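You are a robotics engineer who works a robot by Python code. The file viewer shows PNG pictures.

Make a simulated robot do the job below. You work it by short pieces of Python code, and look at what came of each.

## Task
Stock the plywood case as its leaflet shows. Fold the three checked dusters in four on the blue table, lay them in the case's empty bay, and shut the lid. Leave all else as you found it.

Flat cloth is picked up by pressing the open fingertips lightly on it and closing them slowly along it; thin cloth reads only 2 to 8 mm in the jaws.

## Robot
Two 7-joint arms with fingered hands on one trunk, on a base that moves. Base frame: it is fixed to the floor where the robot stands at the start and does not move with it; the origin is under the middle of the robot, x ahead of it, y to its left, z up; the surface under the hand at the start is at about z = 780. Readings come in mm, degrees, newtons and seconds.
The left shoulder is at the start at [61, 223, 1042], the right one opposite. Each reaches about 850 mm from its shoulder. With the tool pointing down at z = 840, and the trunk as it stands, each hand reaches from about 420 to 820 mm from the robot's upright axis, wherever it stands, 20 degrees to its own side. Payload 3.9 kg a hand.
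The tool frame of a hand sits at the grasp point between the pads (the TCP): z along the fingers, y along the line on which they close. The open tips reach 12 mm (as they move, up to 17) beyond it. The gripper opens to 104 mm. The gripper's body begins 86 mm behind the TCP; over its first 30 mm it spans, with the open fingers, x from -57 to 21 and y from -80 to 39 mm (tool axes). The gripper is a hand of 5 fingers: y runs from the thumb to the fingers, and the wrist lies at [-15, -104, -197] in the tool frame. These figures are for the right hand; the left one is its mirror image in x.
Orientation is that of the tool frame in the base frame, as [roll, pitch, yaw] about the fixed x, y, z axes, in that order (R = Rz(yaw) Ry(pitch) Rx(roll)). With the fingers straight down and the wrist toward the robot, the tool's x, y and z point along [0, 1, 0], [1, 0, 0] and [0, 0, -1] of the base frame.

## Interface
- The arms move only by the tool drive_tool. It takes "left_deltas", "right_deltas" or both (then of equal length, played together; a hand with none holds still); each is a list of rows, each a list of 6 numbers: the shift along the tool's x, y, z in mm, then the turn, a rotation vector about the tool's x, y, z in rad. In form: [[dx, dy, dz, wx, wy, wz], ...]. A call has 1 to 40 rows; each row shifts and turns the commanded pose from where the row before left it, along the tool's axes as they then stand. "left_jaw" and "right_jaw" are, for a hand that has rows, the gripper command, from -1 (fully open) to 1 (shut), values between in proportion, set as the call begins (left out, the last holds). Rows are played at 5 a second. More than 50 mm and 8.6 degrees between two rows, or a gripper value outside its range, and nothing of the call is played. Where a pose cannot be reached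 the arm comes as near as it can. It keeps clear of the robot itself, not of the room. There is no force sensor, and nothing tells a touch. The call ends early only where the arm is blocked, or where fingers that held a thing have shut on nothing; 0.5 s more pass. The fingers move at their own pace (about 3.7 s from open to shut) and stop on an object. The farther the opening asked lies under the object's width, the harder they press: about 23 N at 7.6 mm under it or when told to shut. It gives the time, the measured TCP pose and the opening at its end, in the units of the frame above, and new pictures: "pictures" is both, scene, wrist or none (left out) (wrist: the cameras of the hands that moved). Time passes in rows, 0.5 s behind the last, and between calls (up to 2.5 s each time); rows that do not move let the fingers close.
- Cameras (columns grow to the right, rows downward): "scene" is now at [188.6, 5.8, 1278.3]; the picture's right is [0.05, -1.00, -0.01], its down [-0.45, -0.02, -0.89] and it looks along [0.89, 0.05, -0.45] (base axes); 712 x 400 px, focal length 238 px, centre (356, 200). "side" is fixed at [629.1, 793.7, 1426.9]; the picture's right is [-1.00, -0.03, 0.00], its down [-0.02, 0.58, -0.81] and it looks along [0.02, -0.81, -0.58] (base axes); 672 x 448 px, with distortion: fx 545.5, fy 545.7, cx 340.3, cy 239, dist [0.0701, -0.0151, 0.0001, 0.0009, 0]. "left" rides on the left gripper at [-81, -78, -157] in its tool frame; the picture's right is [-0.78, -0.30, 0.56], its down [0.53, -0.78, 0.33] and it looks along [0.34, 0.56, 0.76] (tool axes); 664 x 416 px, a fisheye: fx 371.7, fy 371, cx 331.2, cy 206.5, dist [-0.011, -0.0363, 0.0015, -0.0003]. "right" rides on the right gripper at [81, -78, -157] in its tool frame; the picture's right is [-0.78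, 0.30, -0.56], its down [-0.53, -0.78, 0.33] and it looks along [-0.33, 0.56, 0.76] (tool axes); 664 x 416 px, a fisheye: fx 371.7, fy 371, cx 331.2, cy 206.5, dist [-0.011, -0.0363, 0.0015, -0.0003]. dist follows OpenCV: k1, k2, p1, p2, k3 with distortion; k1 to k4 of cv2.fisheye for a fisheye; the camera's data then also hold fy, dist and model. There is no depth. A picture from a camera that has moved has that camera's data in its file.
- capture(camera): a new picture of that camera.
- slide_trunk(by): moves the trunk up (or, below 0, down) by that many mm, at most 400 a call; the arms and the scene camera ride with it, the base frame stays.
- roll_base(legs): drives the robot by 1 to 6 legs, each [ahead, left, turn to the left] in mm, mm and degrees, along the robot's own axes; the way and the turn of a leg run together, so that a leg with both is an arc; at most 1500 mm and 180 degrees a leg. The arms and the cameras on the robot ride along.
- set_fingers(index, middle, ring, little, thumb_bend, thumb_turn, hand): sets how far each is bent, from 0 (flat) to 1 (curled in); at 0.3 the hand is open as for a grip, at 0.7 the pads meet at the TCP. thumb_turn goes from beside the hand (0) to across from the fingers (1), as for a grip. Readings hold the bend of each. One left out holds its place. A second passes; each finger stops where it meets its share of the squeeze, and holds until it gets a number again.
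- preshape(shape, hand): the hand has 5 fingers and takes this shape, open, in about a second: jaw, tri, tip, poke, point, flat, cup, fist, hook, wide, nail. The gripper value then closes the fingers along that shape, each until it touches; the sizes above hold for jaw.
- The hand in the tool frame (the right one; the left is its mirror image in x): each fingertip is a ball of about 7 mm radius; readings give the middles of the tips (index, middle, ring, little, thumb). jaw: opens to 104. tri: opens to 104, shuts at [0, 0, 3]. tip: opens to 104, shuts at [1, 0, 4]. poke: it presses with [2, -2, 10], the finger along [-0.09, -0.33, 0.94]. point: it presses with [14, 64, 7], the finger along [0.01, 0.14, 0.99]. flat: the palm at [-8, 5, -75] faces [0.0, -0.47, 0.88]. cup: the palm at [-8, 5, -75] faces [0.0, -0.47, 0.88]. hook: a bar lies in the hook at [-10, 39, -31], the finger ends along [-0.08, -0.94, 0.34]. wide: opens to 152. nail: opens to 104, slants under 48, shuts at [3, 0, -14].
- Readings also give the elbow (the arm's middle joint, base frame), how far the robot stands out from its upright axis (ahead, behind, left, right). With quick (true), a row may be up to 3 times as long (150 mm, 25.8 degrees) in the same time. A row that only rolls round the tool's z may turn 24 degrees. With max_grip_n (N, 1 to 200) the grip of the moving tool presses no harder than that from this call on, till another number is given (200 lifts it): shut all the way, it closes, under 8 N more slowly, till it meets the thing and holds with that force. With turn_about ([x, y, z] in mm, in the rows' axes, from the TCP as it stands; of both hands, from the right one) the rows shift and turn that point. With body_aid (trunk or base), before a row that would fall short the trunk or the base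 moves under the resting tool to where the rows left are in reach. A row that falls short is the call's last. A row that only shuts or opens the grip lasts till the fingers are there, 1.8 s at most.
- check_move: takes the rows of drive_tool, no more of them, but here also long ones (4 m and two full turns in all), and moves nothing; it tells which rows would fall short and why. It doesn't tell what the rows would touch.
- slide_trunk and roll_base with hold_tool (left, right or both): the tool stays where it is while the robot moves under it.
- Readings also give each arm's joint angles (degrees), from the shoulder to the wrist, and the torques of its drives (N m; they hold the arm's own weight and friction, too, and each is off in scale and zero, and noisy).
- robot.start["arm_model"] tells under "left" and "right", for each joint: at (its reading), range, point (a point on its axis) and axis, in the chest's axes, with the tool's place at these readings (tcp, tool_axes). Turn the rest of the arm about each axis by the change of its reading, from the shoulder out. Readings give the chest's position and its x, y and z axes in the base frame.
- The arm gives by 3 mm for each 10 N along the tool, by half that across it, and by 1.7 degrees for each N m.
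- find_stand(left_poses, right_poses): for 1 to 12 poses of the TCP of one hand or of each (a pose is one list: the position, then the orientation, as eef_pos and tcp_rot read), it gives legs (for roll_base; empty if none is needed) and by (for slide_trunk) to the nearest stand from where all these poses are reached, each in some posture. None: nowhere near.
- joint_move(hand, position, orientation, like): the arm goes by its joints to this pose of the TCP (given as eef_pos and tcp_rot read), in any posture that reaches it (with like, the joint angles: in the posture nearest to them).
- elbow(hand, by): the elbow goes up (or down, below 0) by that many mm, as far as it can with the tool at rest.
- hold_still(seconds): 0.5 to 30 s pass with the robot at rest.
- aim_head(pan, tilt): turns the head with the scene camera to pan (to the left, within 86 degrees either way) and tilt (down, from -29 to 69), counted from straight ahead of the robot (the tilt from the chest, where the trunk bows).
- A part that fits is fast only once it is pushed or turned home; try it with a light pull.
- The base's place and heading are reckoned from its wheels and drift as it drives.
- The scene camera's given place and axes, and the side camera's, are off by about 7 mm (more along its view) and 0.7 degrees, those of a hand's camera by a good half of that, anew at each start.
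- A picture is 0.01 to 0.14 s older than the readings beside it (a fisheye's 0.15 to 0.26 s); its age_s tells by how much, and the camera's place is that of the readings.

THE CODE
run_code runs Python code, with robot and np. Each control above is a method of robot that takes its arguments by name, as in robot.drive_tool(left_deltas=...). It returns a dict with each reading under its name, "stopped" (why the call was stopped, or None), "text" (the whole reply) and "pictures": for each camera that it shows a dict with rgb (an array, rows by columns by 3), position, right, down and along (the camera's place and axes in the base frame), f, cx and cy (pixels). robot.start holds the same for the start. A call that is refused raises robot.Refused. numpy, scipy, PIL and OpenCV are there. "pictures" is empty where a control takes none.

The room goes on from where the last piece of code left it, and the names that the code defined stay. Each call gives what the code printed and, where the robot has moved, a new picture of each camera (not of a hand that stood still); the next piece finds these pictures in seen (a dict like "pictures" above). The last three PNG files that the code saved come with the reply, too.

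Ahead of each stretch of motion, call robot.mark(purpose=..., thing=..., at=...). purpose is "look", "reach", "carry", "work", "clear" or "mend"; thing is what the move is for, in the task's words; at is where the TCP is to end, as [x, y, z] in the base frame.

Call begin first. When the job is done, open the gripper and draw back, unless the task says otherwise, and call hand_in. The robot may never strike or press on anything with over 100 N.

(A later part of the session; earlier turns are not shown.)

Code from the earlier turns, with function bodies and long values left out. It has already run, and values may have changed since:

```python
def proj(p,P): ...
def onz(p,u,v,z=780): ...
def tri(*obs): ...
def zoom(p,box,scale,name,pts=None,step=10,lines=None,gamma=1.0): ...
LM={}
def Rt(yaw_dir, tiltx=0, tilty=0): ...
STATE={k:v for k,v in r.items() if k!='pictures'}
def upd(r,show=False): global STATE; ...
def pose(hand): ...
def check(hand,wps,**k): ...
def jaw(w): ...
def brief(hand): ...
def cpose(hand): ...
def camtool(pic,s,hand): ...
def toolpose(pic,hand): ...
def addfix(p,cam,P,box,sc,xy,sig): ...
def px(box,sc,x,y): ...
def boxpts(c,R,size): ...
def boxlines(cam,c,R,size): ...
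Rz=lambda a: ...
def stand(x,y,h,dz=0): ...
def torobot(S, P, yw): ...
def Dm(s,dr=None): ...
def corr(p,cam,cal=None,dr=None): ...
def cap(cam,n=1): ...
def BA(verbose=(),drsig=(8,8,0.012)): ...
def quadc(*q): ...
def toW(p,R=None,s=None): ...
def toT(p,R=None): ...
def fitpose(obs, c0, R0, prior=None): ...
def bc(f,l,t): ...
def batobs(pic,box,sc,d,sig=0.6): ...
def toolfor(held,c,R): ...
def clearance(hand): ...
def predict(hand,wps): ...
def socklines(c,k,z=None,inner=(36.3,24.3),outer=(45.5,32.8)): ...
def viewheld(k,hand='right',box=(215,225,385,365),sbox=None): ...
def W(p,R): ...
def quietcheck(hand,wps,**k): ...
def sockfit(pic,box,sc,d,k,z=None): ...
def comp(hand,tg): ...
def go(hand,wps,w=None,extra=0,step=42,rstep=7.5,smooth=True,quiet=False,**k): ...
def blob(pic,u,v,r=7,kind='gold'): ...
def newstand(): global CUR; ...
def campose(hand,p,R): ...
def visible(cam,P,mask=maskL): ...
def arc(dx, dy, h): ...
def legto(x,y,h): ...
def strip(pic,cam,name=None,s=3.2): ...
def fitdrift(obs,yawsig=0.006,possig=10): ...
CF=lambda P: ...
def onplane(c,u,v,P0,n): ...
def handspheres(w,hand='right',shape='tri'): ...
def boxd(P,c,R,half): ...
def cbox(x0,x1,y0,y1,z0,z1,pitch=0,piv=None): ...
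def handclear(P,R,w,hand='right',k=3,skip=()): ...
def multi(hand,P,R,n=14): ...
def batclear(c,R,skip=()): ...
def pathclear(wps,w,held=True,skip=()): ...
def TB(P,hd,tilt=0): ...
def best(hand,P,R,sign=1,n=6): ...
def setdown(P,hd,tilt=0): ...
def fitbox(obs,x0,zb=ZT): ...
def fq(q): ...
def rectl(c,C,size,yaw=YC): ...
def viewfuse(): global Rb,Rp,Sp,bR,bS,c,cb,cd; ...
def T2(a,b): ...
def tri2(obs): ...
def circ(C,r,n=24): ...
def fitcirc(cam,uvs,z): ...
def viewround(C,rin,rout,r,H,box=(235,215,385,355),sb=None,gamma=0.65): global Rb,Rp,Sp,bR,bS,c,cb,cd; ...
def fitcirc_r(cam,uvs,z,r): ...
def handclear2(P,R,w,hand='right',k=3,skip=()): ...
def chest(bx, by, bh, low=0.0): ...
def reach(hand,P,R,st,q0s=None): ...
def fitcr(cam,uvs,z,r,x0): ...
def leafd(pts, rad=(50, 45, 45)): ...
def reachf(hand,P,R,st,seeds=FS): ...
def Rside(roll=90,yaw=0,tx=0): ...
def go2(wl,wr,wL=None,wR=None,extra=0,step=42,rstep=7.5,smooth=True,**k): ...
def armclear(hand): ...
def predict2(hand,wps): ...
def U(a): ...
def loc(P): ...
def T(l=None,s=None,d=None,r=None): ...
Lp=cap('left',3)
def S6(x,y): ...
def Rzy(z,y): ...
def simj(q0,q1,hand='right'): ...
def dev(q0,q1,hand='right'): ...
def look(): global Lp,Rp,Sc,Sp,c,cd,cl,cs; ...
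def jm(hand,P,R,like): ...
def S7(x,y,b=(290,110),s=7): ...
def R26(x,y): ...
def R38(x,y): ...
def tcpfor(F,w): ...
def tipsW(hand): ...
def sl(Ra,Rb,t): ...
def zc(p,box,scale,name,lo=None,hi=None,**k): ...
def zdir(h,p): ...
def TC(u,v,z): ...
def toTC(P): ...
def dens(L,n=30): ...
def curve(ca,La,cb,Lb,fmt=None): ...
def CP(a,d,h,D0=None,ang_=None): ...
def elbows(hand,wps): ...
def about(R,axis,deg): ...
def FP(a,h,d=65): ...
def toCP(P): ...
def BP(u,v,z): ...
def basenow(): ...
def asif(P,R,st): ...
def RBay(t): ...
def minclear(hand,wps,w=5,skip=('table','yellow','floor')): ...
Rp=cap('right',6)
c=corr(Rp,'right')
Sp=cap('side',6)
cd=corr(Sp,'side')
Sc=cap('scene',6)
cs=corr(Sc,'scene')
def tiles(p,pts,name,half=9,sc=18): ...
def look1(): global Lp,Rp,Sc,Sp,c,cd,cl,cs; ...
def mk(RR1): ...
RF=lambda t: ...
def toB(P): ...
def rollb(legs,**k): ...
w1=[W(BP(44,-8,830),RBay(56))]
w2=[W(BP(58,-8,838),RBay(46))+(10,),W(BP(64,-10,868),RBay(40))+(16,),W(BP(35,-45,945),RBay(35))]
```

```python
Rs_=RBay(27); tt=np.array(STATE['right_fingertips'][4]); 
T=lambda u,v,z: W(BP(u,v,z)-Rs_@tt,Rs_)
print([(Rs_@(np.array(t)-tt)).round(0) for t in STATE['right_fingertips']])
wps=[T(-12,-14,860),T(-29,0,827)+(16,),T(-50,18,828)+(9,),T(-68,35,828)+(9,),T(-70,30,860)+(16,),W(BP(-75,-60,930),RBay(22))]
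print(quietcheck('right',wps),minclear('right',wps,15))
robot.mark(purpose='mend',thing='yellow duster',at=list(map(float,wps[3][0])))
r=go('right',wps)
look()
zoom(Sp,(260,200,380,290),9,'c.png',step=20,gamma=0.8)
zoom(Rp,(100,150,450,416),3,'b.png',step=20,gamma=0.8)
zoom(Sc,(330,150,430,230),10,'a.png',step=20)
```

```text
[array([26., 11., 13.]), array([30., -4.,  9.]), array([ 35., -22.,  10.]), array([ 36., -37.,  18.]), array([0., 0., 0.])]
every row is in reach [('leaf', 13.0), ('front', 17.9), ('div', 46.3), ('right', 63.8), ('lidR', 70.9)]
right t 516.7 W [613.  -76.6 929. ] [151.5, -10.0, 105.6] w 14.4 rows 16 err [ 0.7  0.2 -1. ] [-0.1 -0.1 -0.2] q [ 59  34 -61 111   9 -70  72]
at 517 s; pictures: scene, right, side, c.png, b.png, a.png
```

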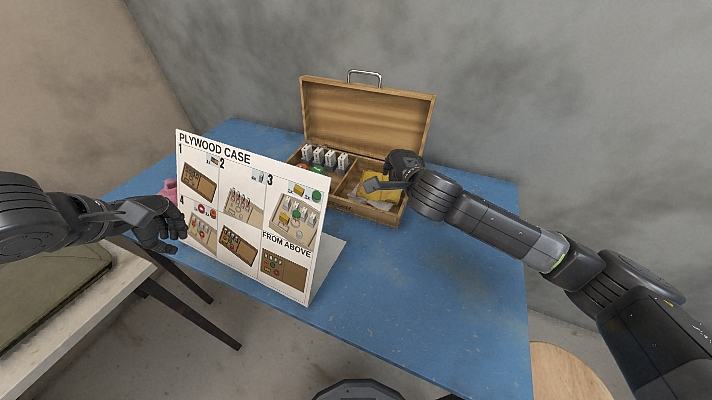

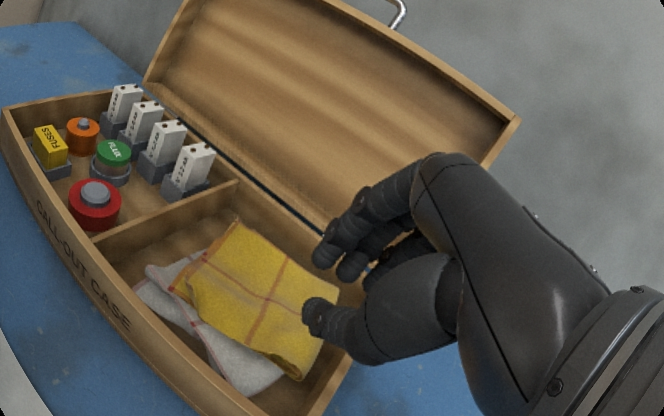

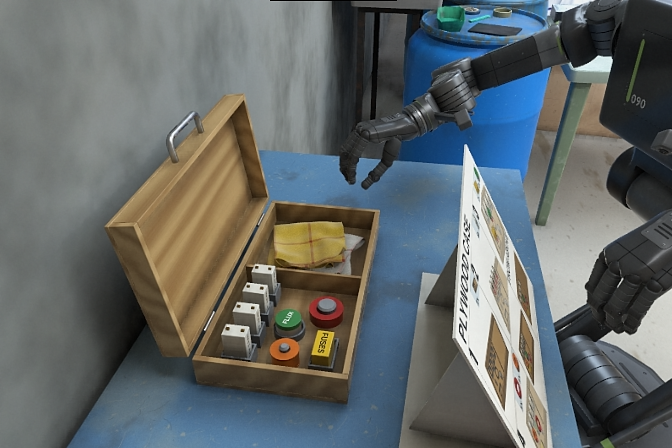

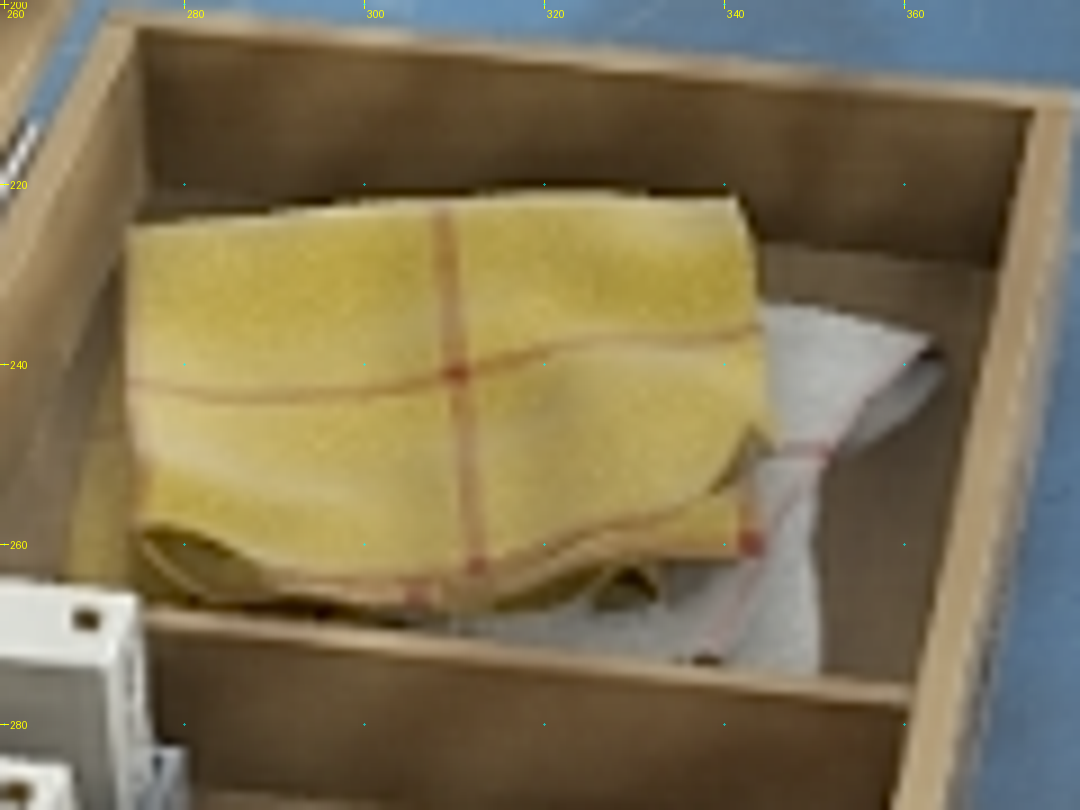

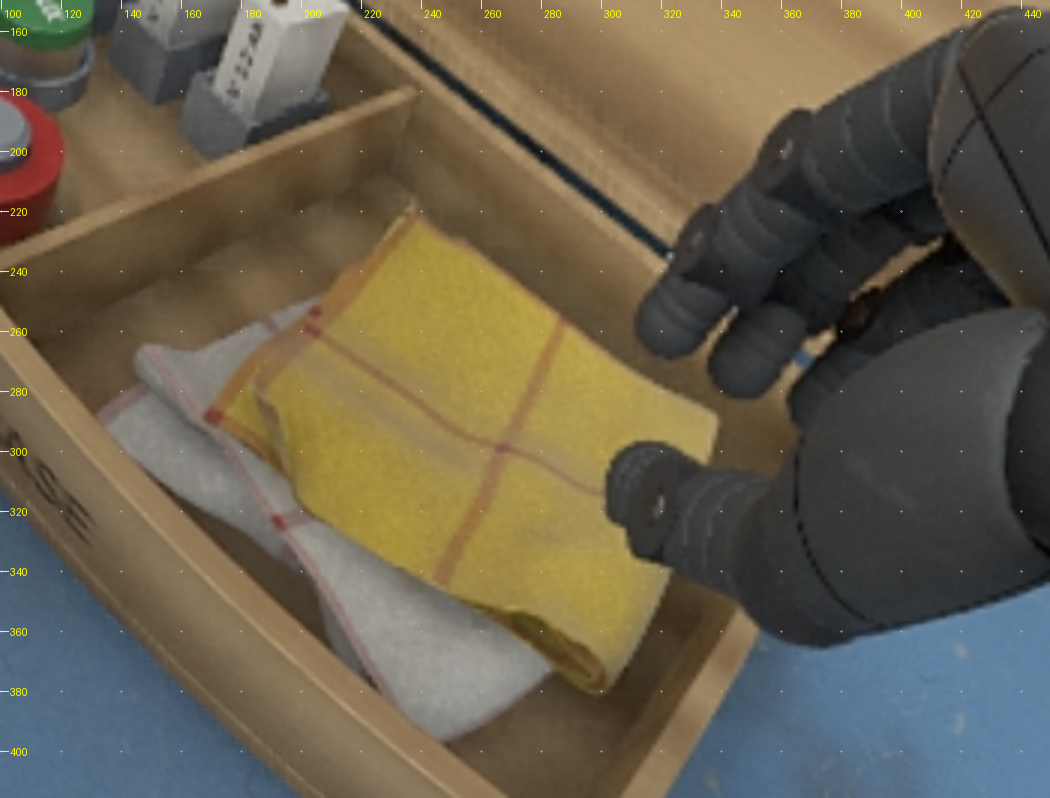

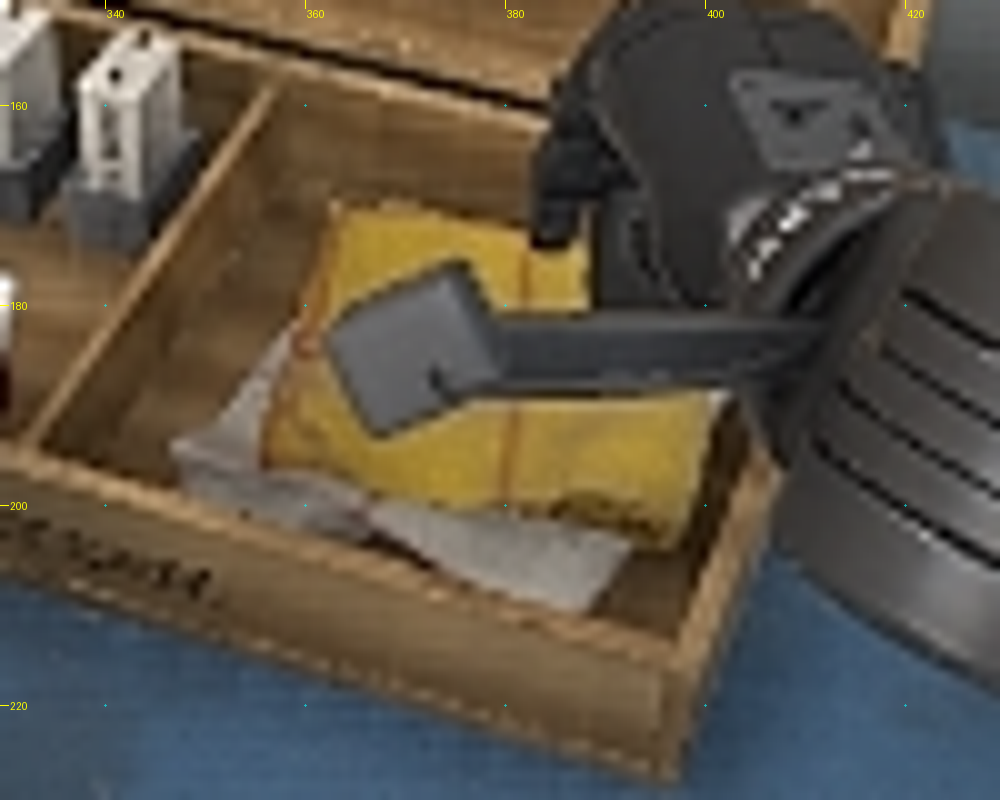

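```python
def BW(a,l,z,st=None):
    bx,by,bh=basenow() if st is None else st
    return np.array([bx,by,0])+Rz(bh)@np.array([a,l,z])
bh=basenow()[2]
Rpark=Rzy(zdir(bh+45,-35),zdir(bh+20,55))
wps=[W([520,-200,965],sl(RBay(22),Rt(bh+25,-40),0.5)),W(BW(300,-300,1000),Rt(bh+25,-40))]
print(quietcheck('right',wps),minclear('right',wps,15)); print(STATE['left_elbow'],STATE['right_elbow'])
robot.mark(purpose='clear',thing='yellow duster',at=list(map(float,wps[-1][0])))
r=go('right',wps)
robot.mark(purpose='look',thing='pink duster',at=list(map(float,pose('left')[0])))
r=upd(robot.aim_head(pan=35,tilt=42))
look()
zoom(Sc,(0,0,712,400),1.8,'a.png',step=0)
print(STATE['left_elbow'],STATE['right_elbow'],STATE['stands out'])
```

```text
right hand would fall short: row 5, 6, 7, 8, 9 (row 5: joint 4 at its end (1 is at the shoulder); short by 15.0 mm and 1.0 degrees; the last pose is in reach with the tru [('leaf', 65.2), ('front', 80.2), ('right', 82.9), ('lidR', 182.6), ('div', 184.4)]
[-47.0, 387.0, 1130.0] [368.0, -487.0, 974.0]
!! ['clock: 518.9', 'right hand out of reach, approached as far as the arm can: row 5 (row 5: joint 4 at its end (1 is at the shoulder); short by 15.0 mm and 1.0 degrees)', "right joints allow a turn about the tool's z of: [0.0, -30.0]", 'trunk travel left (down, up): [-246.0, 146.0]', 'robot x, y, heading: [22.4, -162.6, 12.0]', 'stands out: [480.0, 400.0, 620.0, 600.0]', 'chest position: [15.1, -162.7, 1130.4]', 'chest axes: [[0.9747, 0.2098, -0.0771], [-0.2105, 0.9776, -0.0003], [0.0753, 0.0165, 0.997]]', 'head pan, tilt: [0.0, 42.0]']
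right t 518.9 W [ 501.5 -225.9  968.7] [144.5, -4.6, 118.1] w 14.4 rows 9 err [116.1 133.2 -31.3] [ 4.1 -1.8  9.8] q [ 45  76 -54 144   9 -50  77]
[-47.0, 387.0, 1130.0] [238.0, -664.0, 1063.0] [480.0, 400.0, 620.0, 600.0]
at 520 s; pictures: scene, right, side, a.png
```

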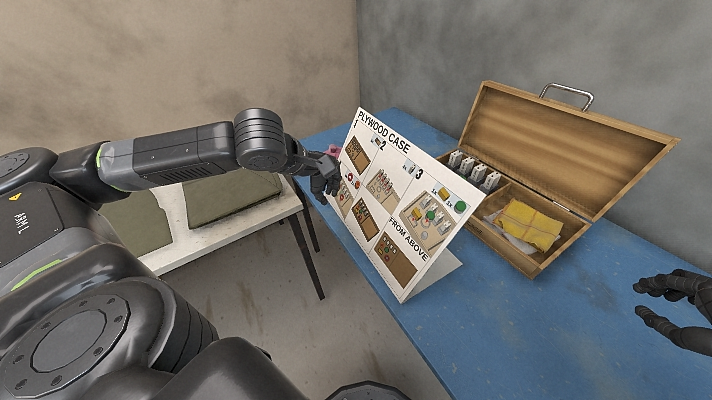

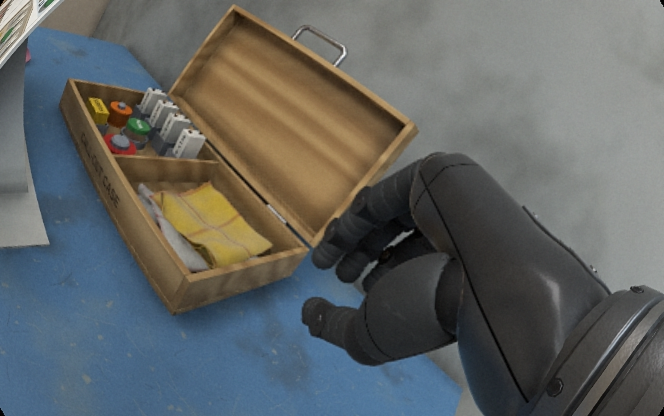

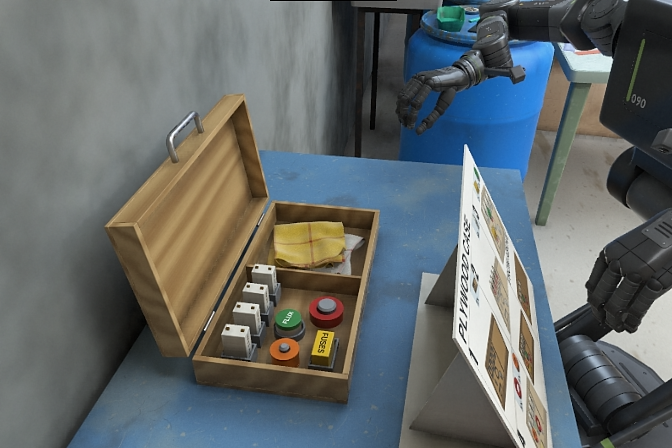

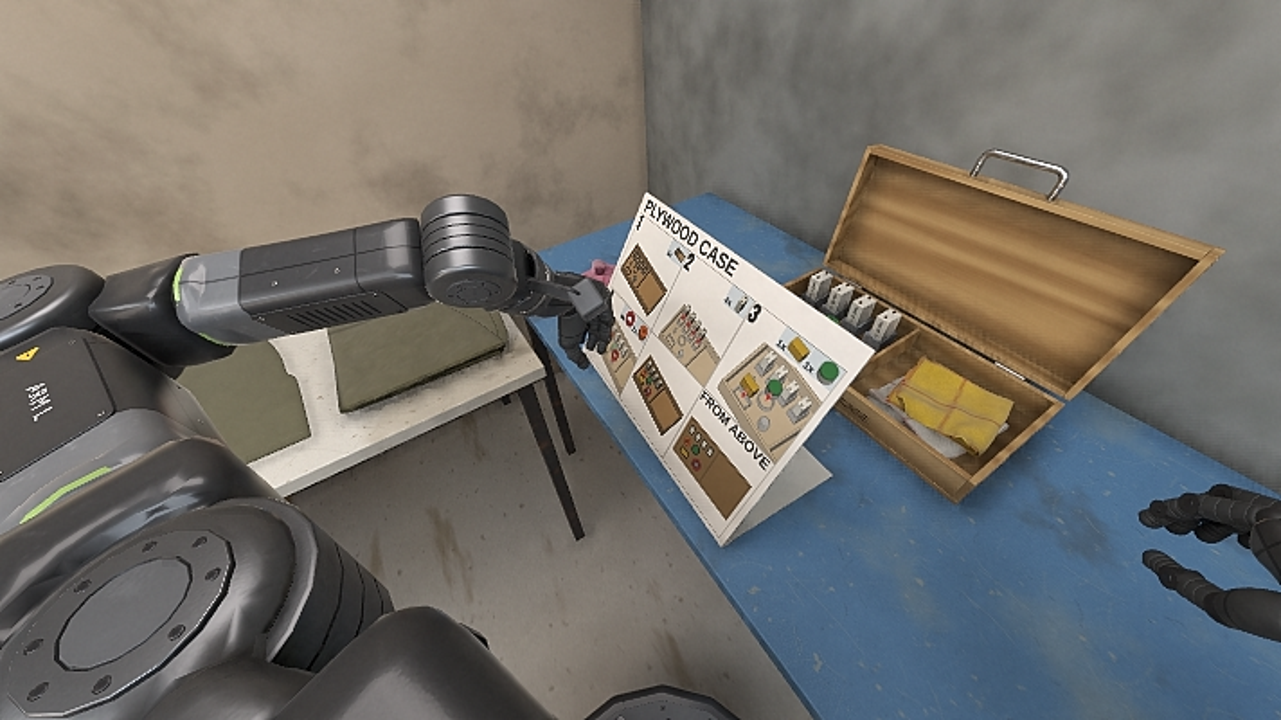

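```python
stP=(60,150,10)
wps=[W(BW(385,-400,970),Rt(bh+10,-25))]
chk=quietcheck('right',wps); print(chk,minclear('right',wps,15))
def sweepclear(hand,Pb,Rb,st0,st1,w=15):
    out={}
    for s in np.linspace(0,1,21):
        st=np.array(st0)*(1-s)+np.array(st1)*s
        for n,d in handclear(BW(*Pb,st=st),Rz(st[2])@Rb,w,hand=hand,k=30,skip=('table','yellow','floor')): out[n]=min(out.get(n,1e9),d)
    return sorted(out.items(),key=lambda a:a[1])[:3]
def relB(hand):
    P,R=toW(*pose(hand)); b=basenow(); return Rz(-b[2])@(P-[b[0],b[1],0]),Rz(-b[2])@R
print(sweepclear('right',(385,-400,970),Rt(10,-25),basenow(),stP), sweepclear('left',*relB('left'),basenow(),stP), relB('left')[0])
```

```text
every row is in reach [('front', 176.8), ('right', 176.8), ('leaf', 240.9), ('lidR', 295.7), ('back', 302.4)]
[('front', 144.4), ('right', 144.4), ('leaf', 168.4)] [('leaf', 87.8), ('front', 304.9), ('left', 304.9)] [376.31876539 343.87338777 954.2       ]
at 520 s; pictures: scene, side
```

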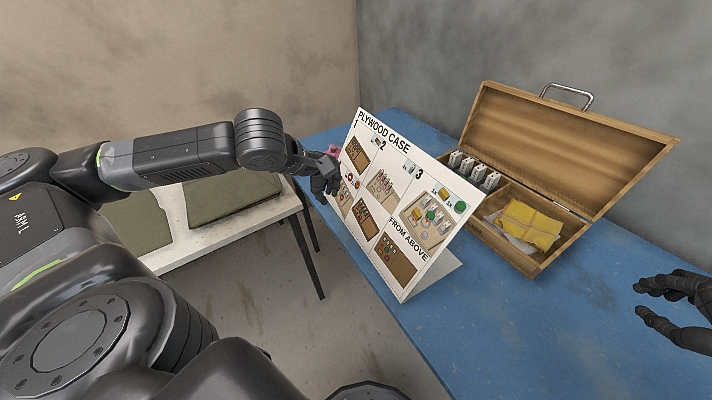

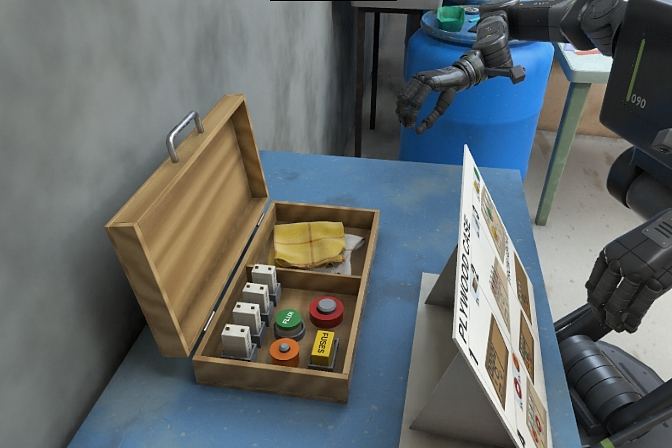

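```python
leg=onz(cs,322.5,298.5,0); print(leg.round(0),np.hypot(*(leg[:2]-stP[:2])))
assert np.hypot(*(leg[:2]-stP[:2]))>320
robot.mark(purpose='clear',thing='yellow duster',at=list(map(float,wps[-1][0])))
r=go('right',wps)
robot.mark(purpose='reach',thing='pink duster',at=list(map(float,toT([370,550,955]))))
r=rollb([legto(*stP)])
look()
keys=['lfR','lfL','lidL','lidR','FLt','BLt','lfRb','lfLb','FRt']
pts=proj(cs,np.array([LM[k] for k in keys])); print(dict(zip(keys,pts.round(1).tolist())))
zoom(Sc,(200,80,712,400),2.4,'a.png',step=20,pts=pts)
zoom(Lp,(0,0,664,416),1.8,'b.png',step=0)
```

```text
[271. 512.   0.] 419.274350791698
right t 522.6 W [ 499.7 -439.2  969. ] [154.9, -0.3, 111.9] w 14.4 rows 6 err [-0.1  0.4 -1. ] [-0.1  0.2  0.2] q [ 44 118 -61 133  11  -9  88]
None [73.5, 140.3, 7.2] [ 61.5 153.7  10. ] 525.1
{'lfR': [730.4, 340.4], 'lfL': [421.1, 153.0], 'lidL': [563.7, 109.7], 'lidR': [920.6, 209.5], 'FLt': [472.4, 221.9], 'BLt': [516.5, 185.3], 'lfRb': [524.1, 449.9], 'lfLb': [363.6, 258.7], 'FRt': [715.8, 384.9]}
at 525 s; pictures: scene, right, left, side, a.png, b.png
```

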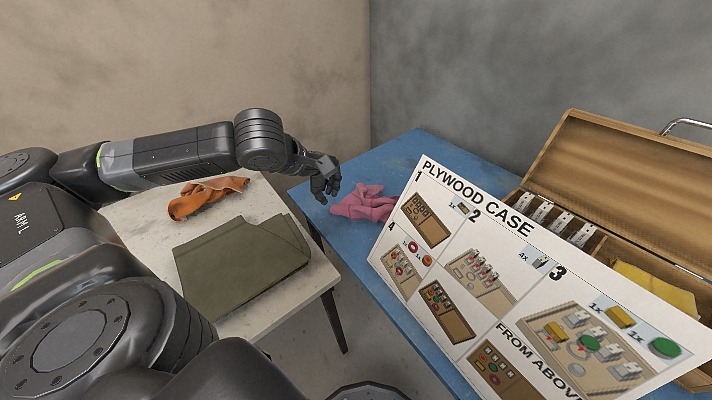

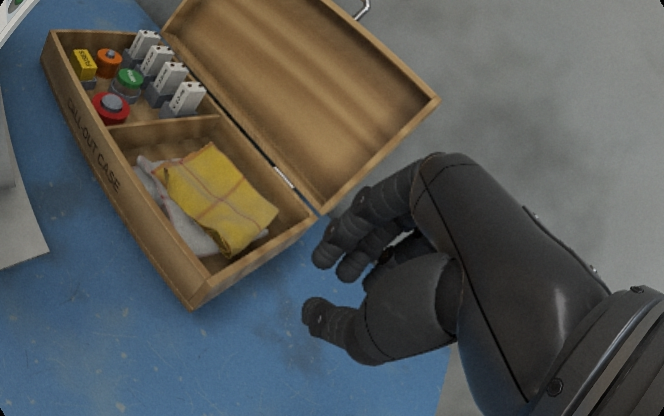

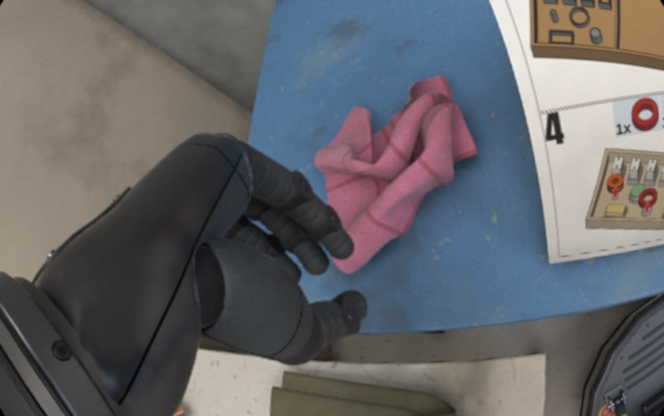

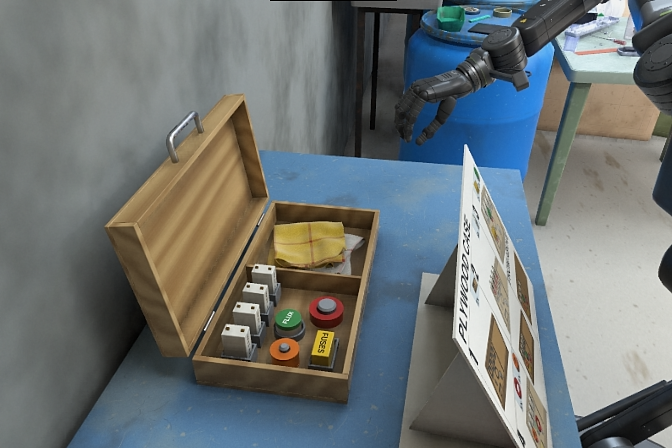

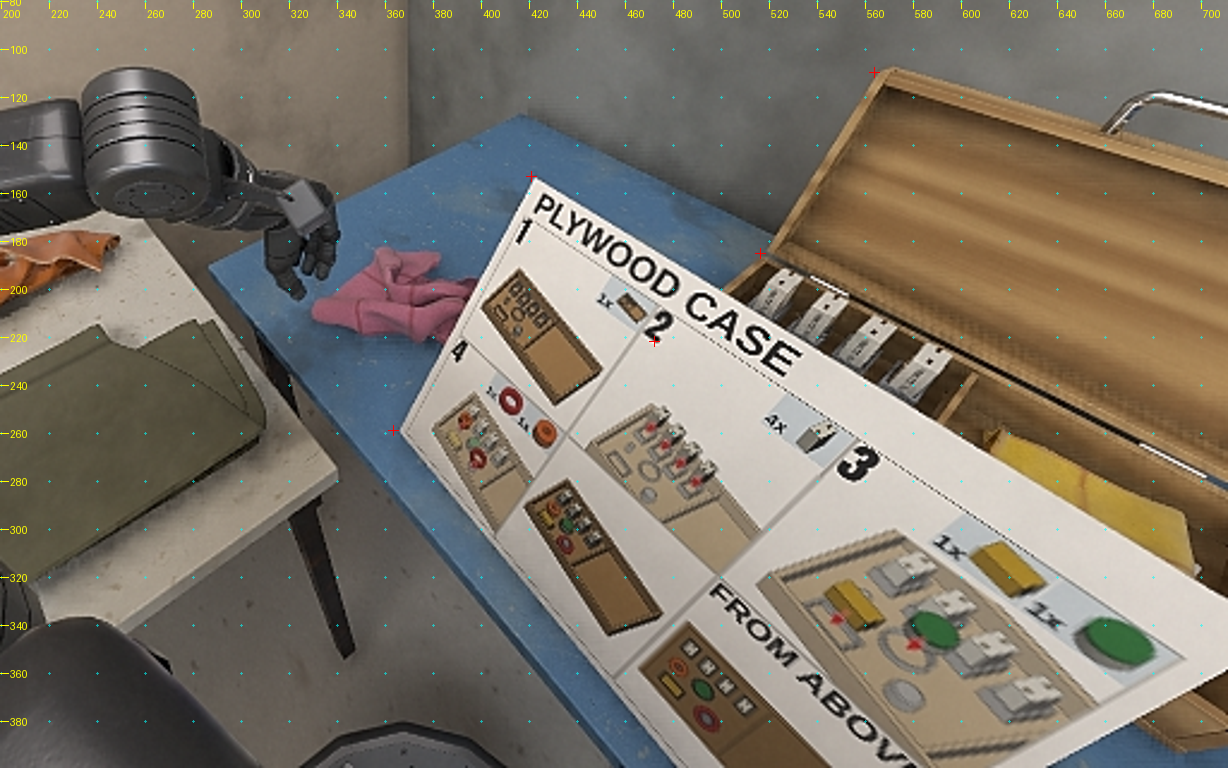

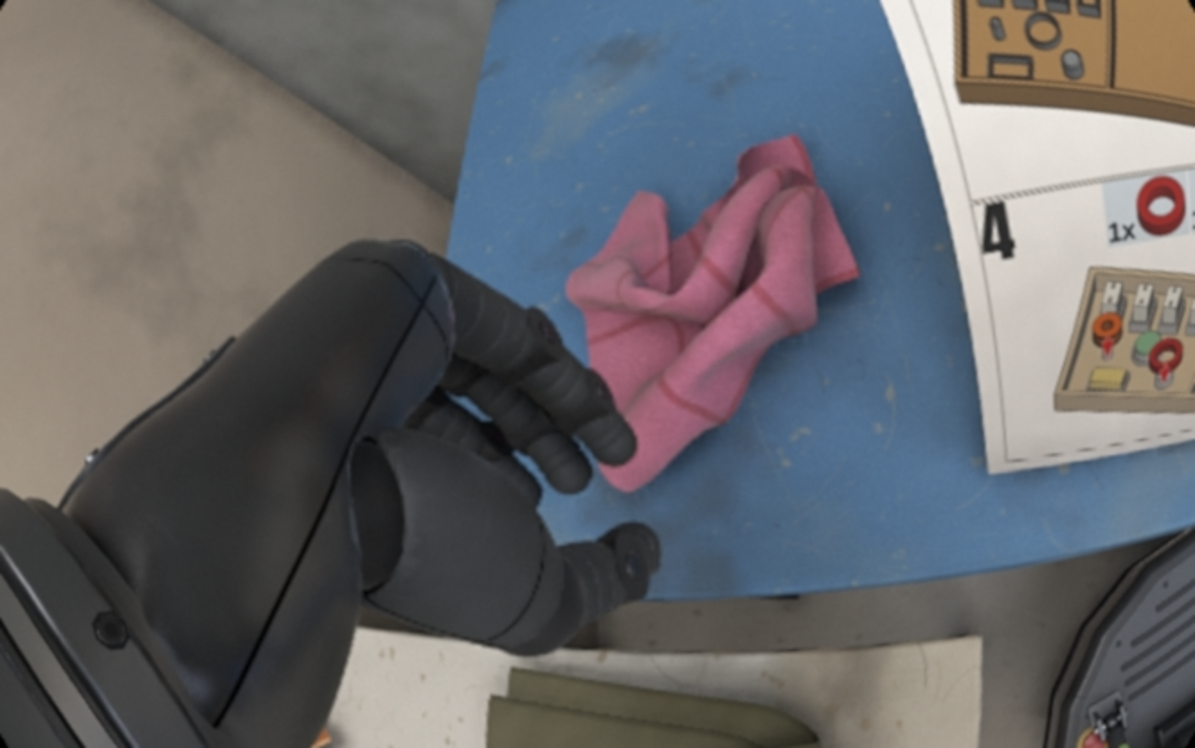

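```python
fitdrift([(Sc,LM['lfL'],(422,153.5)),(Sc,LM['lidL'],(566,109.7)),(Sc,LM['BLt'],(517,185.5))])
cs=corr(Sc,'scene');cl=corr(Lp,'left')
zc(Lp,(300,60,500,290),5,'b.png',step=20)
zc(Sc,(320,172,410,232),13,'a.png',step=10)
zc(Lp,(320,190,420,290),10,'c.png',step=10)
```

```text
drift [-5.6 41.8] 2.9 res px [ 0.2 -0.1 -0.9  0.3  0.5  0.2]
at 525 s; pictures: b.png, a.png, c.png
```

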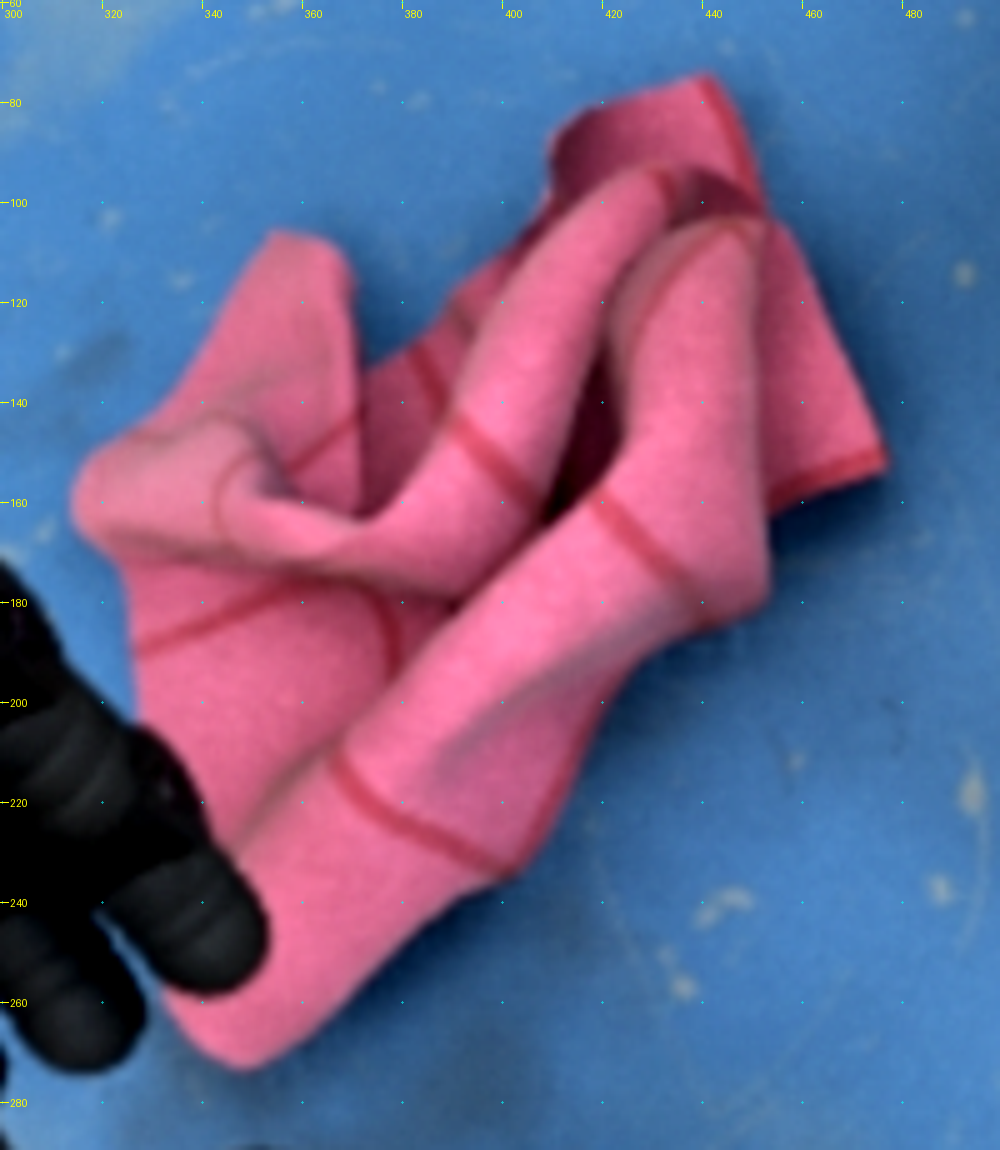

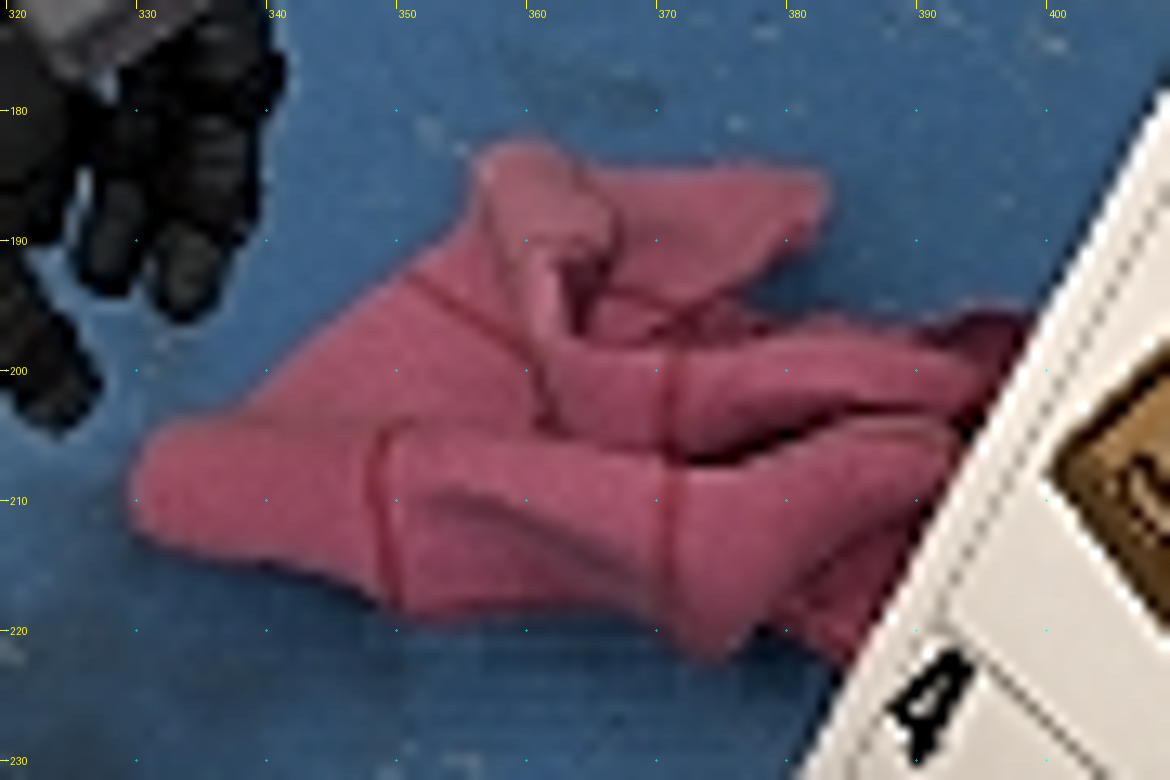

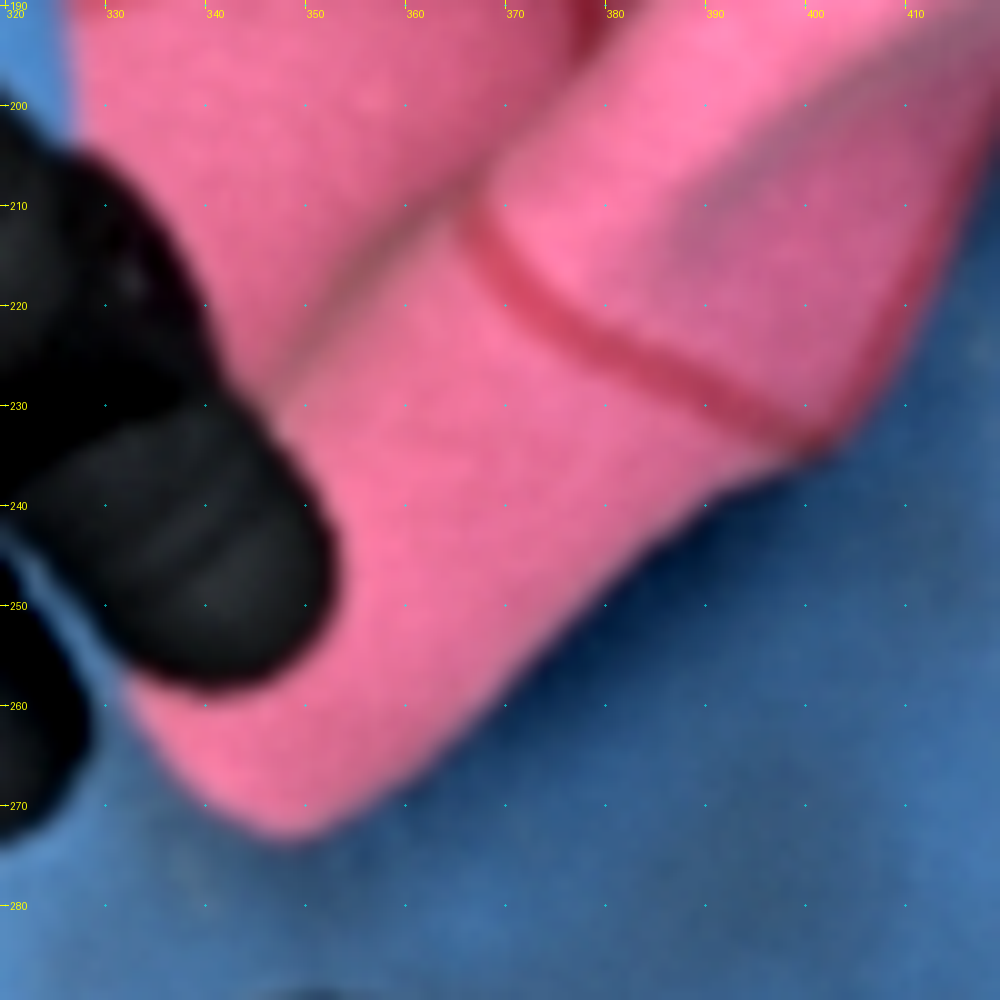

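```python
for n,a,b in [('tip far',(354,106),(382,184.5)),('tip far r',(368,113),(383,187)),('line1 right',(371,145),(375.5,194.5)),('line2 edge',(326.5,190.5),(351,192.7)),('ridge line1 top',(366,210),(349,205)),('ridge line1 bot',(401,234),(350,218)),('ridge line2 top',(420,160),(371,208)),('near end',(347,272),(330,210)),('arch',(315,158),(358,184)),('mid ridge',(391,145),(371,199))]:
    X,e=tri((cl,*a),(cs,*b)); print(n,X,e)
for n,uv in [('A',(477,152)),('B',(442,75)),('A2',(453,104))]: print(n,onz(cl,*uv,785).round(0))
print(cl['position'].round(0),cs['position'].round(0))
zc(Lp,(325,90,395,170),13,'b.png',step=10)
zc(Sc,(355,176,395,206),26,'a.png',step=5)
```

```text
tip far [629.9 611.5 786.7] [[0.2, 0.2], [0.0, -0.1]]
tip far r [612.7 595.4 790.3] [[-2.0, -3.3], [-0.6, 1.3]]
line1 right [589.4 610.1 762. ] [[-1.6, -4.5], [-1.0, 1.4]]
line2 edge [536.6 670.5 775.9] [[-0.1, -0.6], [-0.2, 0.1]]
ridge line1 top [469.4 603.3 817.6] [[-0.0, 2.1], [0.6, -0.4]]
ridge line1 bot [447.5 581.7 792. ] [[0.0, -0.1], [-0.0, 0.0]]
ridge line2 top [490.4 535.4 835.3] [[0.1, 0.3], [0.1, -0.1]]
near end [418.  634.1 813.1] [[-0.2, 0.4], [0.1, -0.0]]
arch [576.  673.4 789.6] [[0.5, 0.8], [0.1, -0.3]]
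mid ridge [515.5 558.1 837.6] [[0.1, 0.4], [0.1, -0.1]]
A [507. 489. 785.]
B [618. 495. 785.]
A2 [573. 496. 785.]
[ 321.  466. 1108.] [ 152.  224. 1333.]
at 525 s; pictures: b.png, a.png
```

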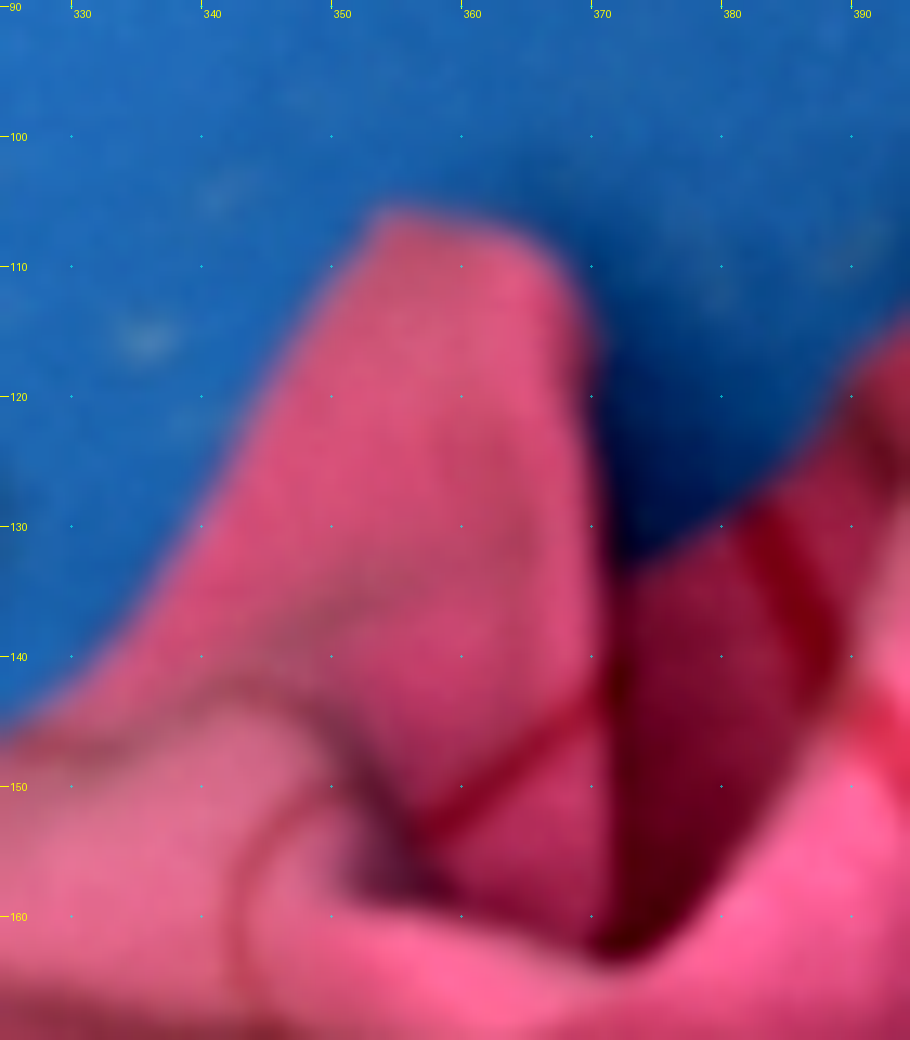

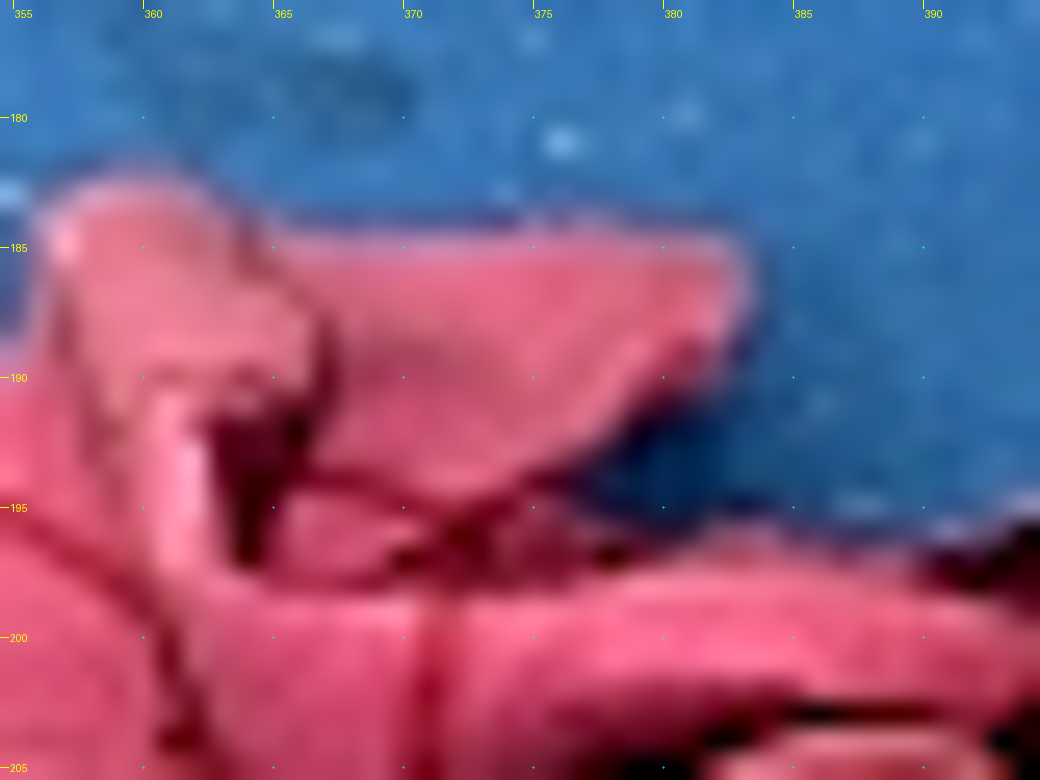

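```python
wps=[W([480,600,920],Rt(-15,0)),W([580,622,872],Rt(-45,0))]
chk=quietcheck('left',wps); print(chk,minclear('left',wps,30))
for hd in (-45,-70,-90): print(hd,quietcheck('left',wps+[W([605,605,793],Rt(hd,0))]))
if chk.startswith('every'):
    robot.mark(purpose='reach',thing='pink duster',at=list(map(float,toT([605,605,793]))))
    Lp0,cl0,Sc0,cs0=Lp,cl,Sc,cs
    r=go('left',wps,w=30)
    look()
    zoom(Lp,(200,100,600,416),3,'b.png',step=20,gamma=0.8)
```

```text
every row is in reach [('leaf', 120.9), ('front', 282.2), ('left', 282.2), ('fuse', 336.4), ('pin', 360.2)]
-45 every row is in reach
-70 left hand would fall short: row 12 (row 12: the arm is stretched; short by 9.0 mm and 3.0 degrees; the last pose is in reach with the trunk moved by -150.0 mm; with body_
-90 left hand would fall short: row 12, 13, 14 (row 12: the arm is stretched; short by 6.0 mm and 3.0 degrees; the last pose is in reach with the trunk moved by -200.0 mm; wi
left t 527.2 W [581.7 621.4 871.2] [179.9, 0.3, 42.2] w 29.8 rows 8 err [ 1.7 -0.7 -0.8] [-0.1 -0.3 -0.1] q [ 82  52 -79  58 114 -65 -58]
at 527 s; pictures: scene, left, side, b.png
```

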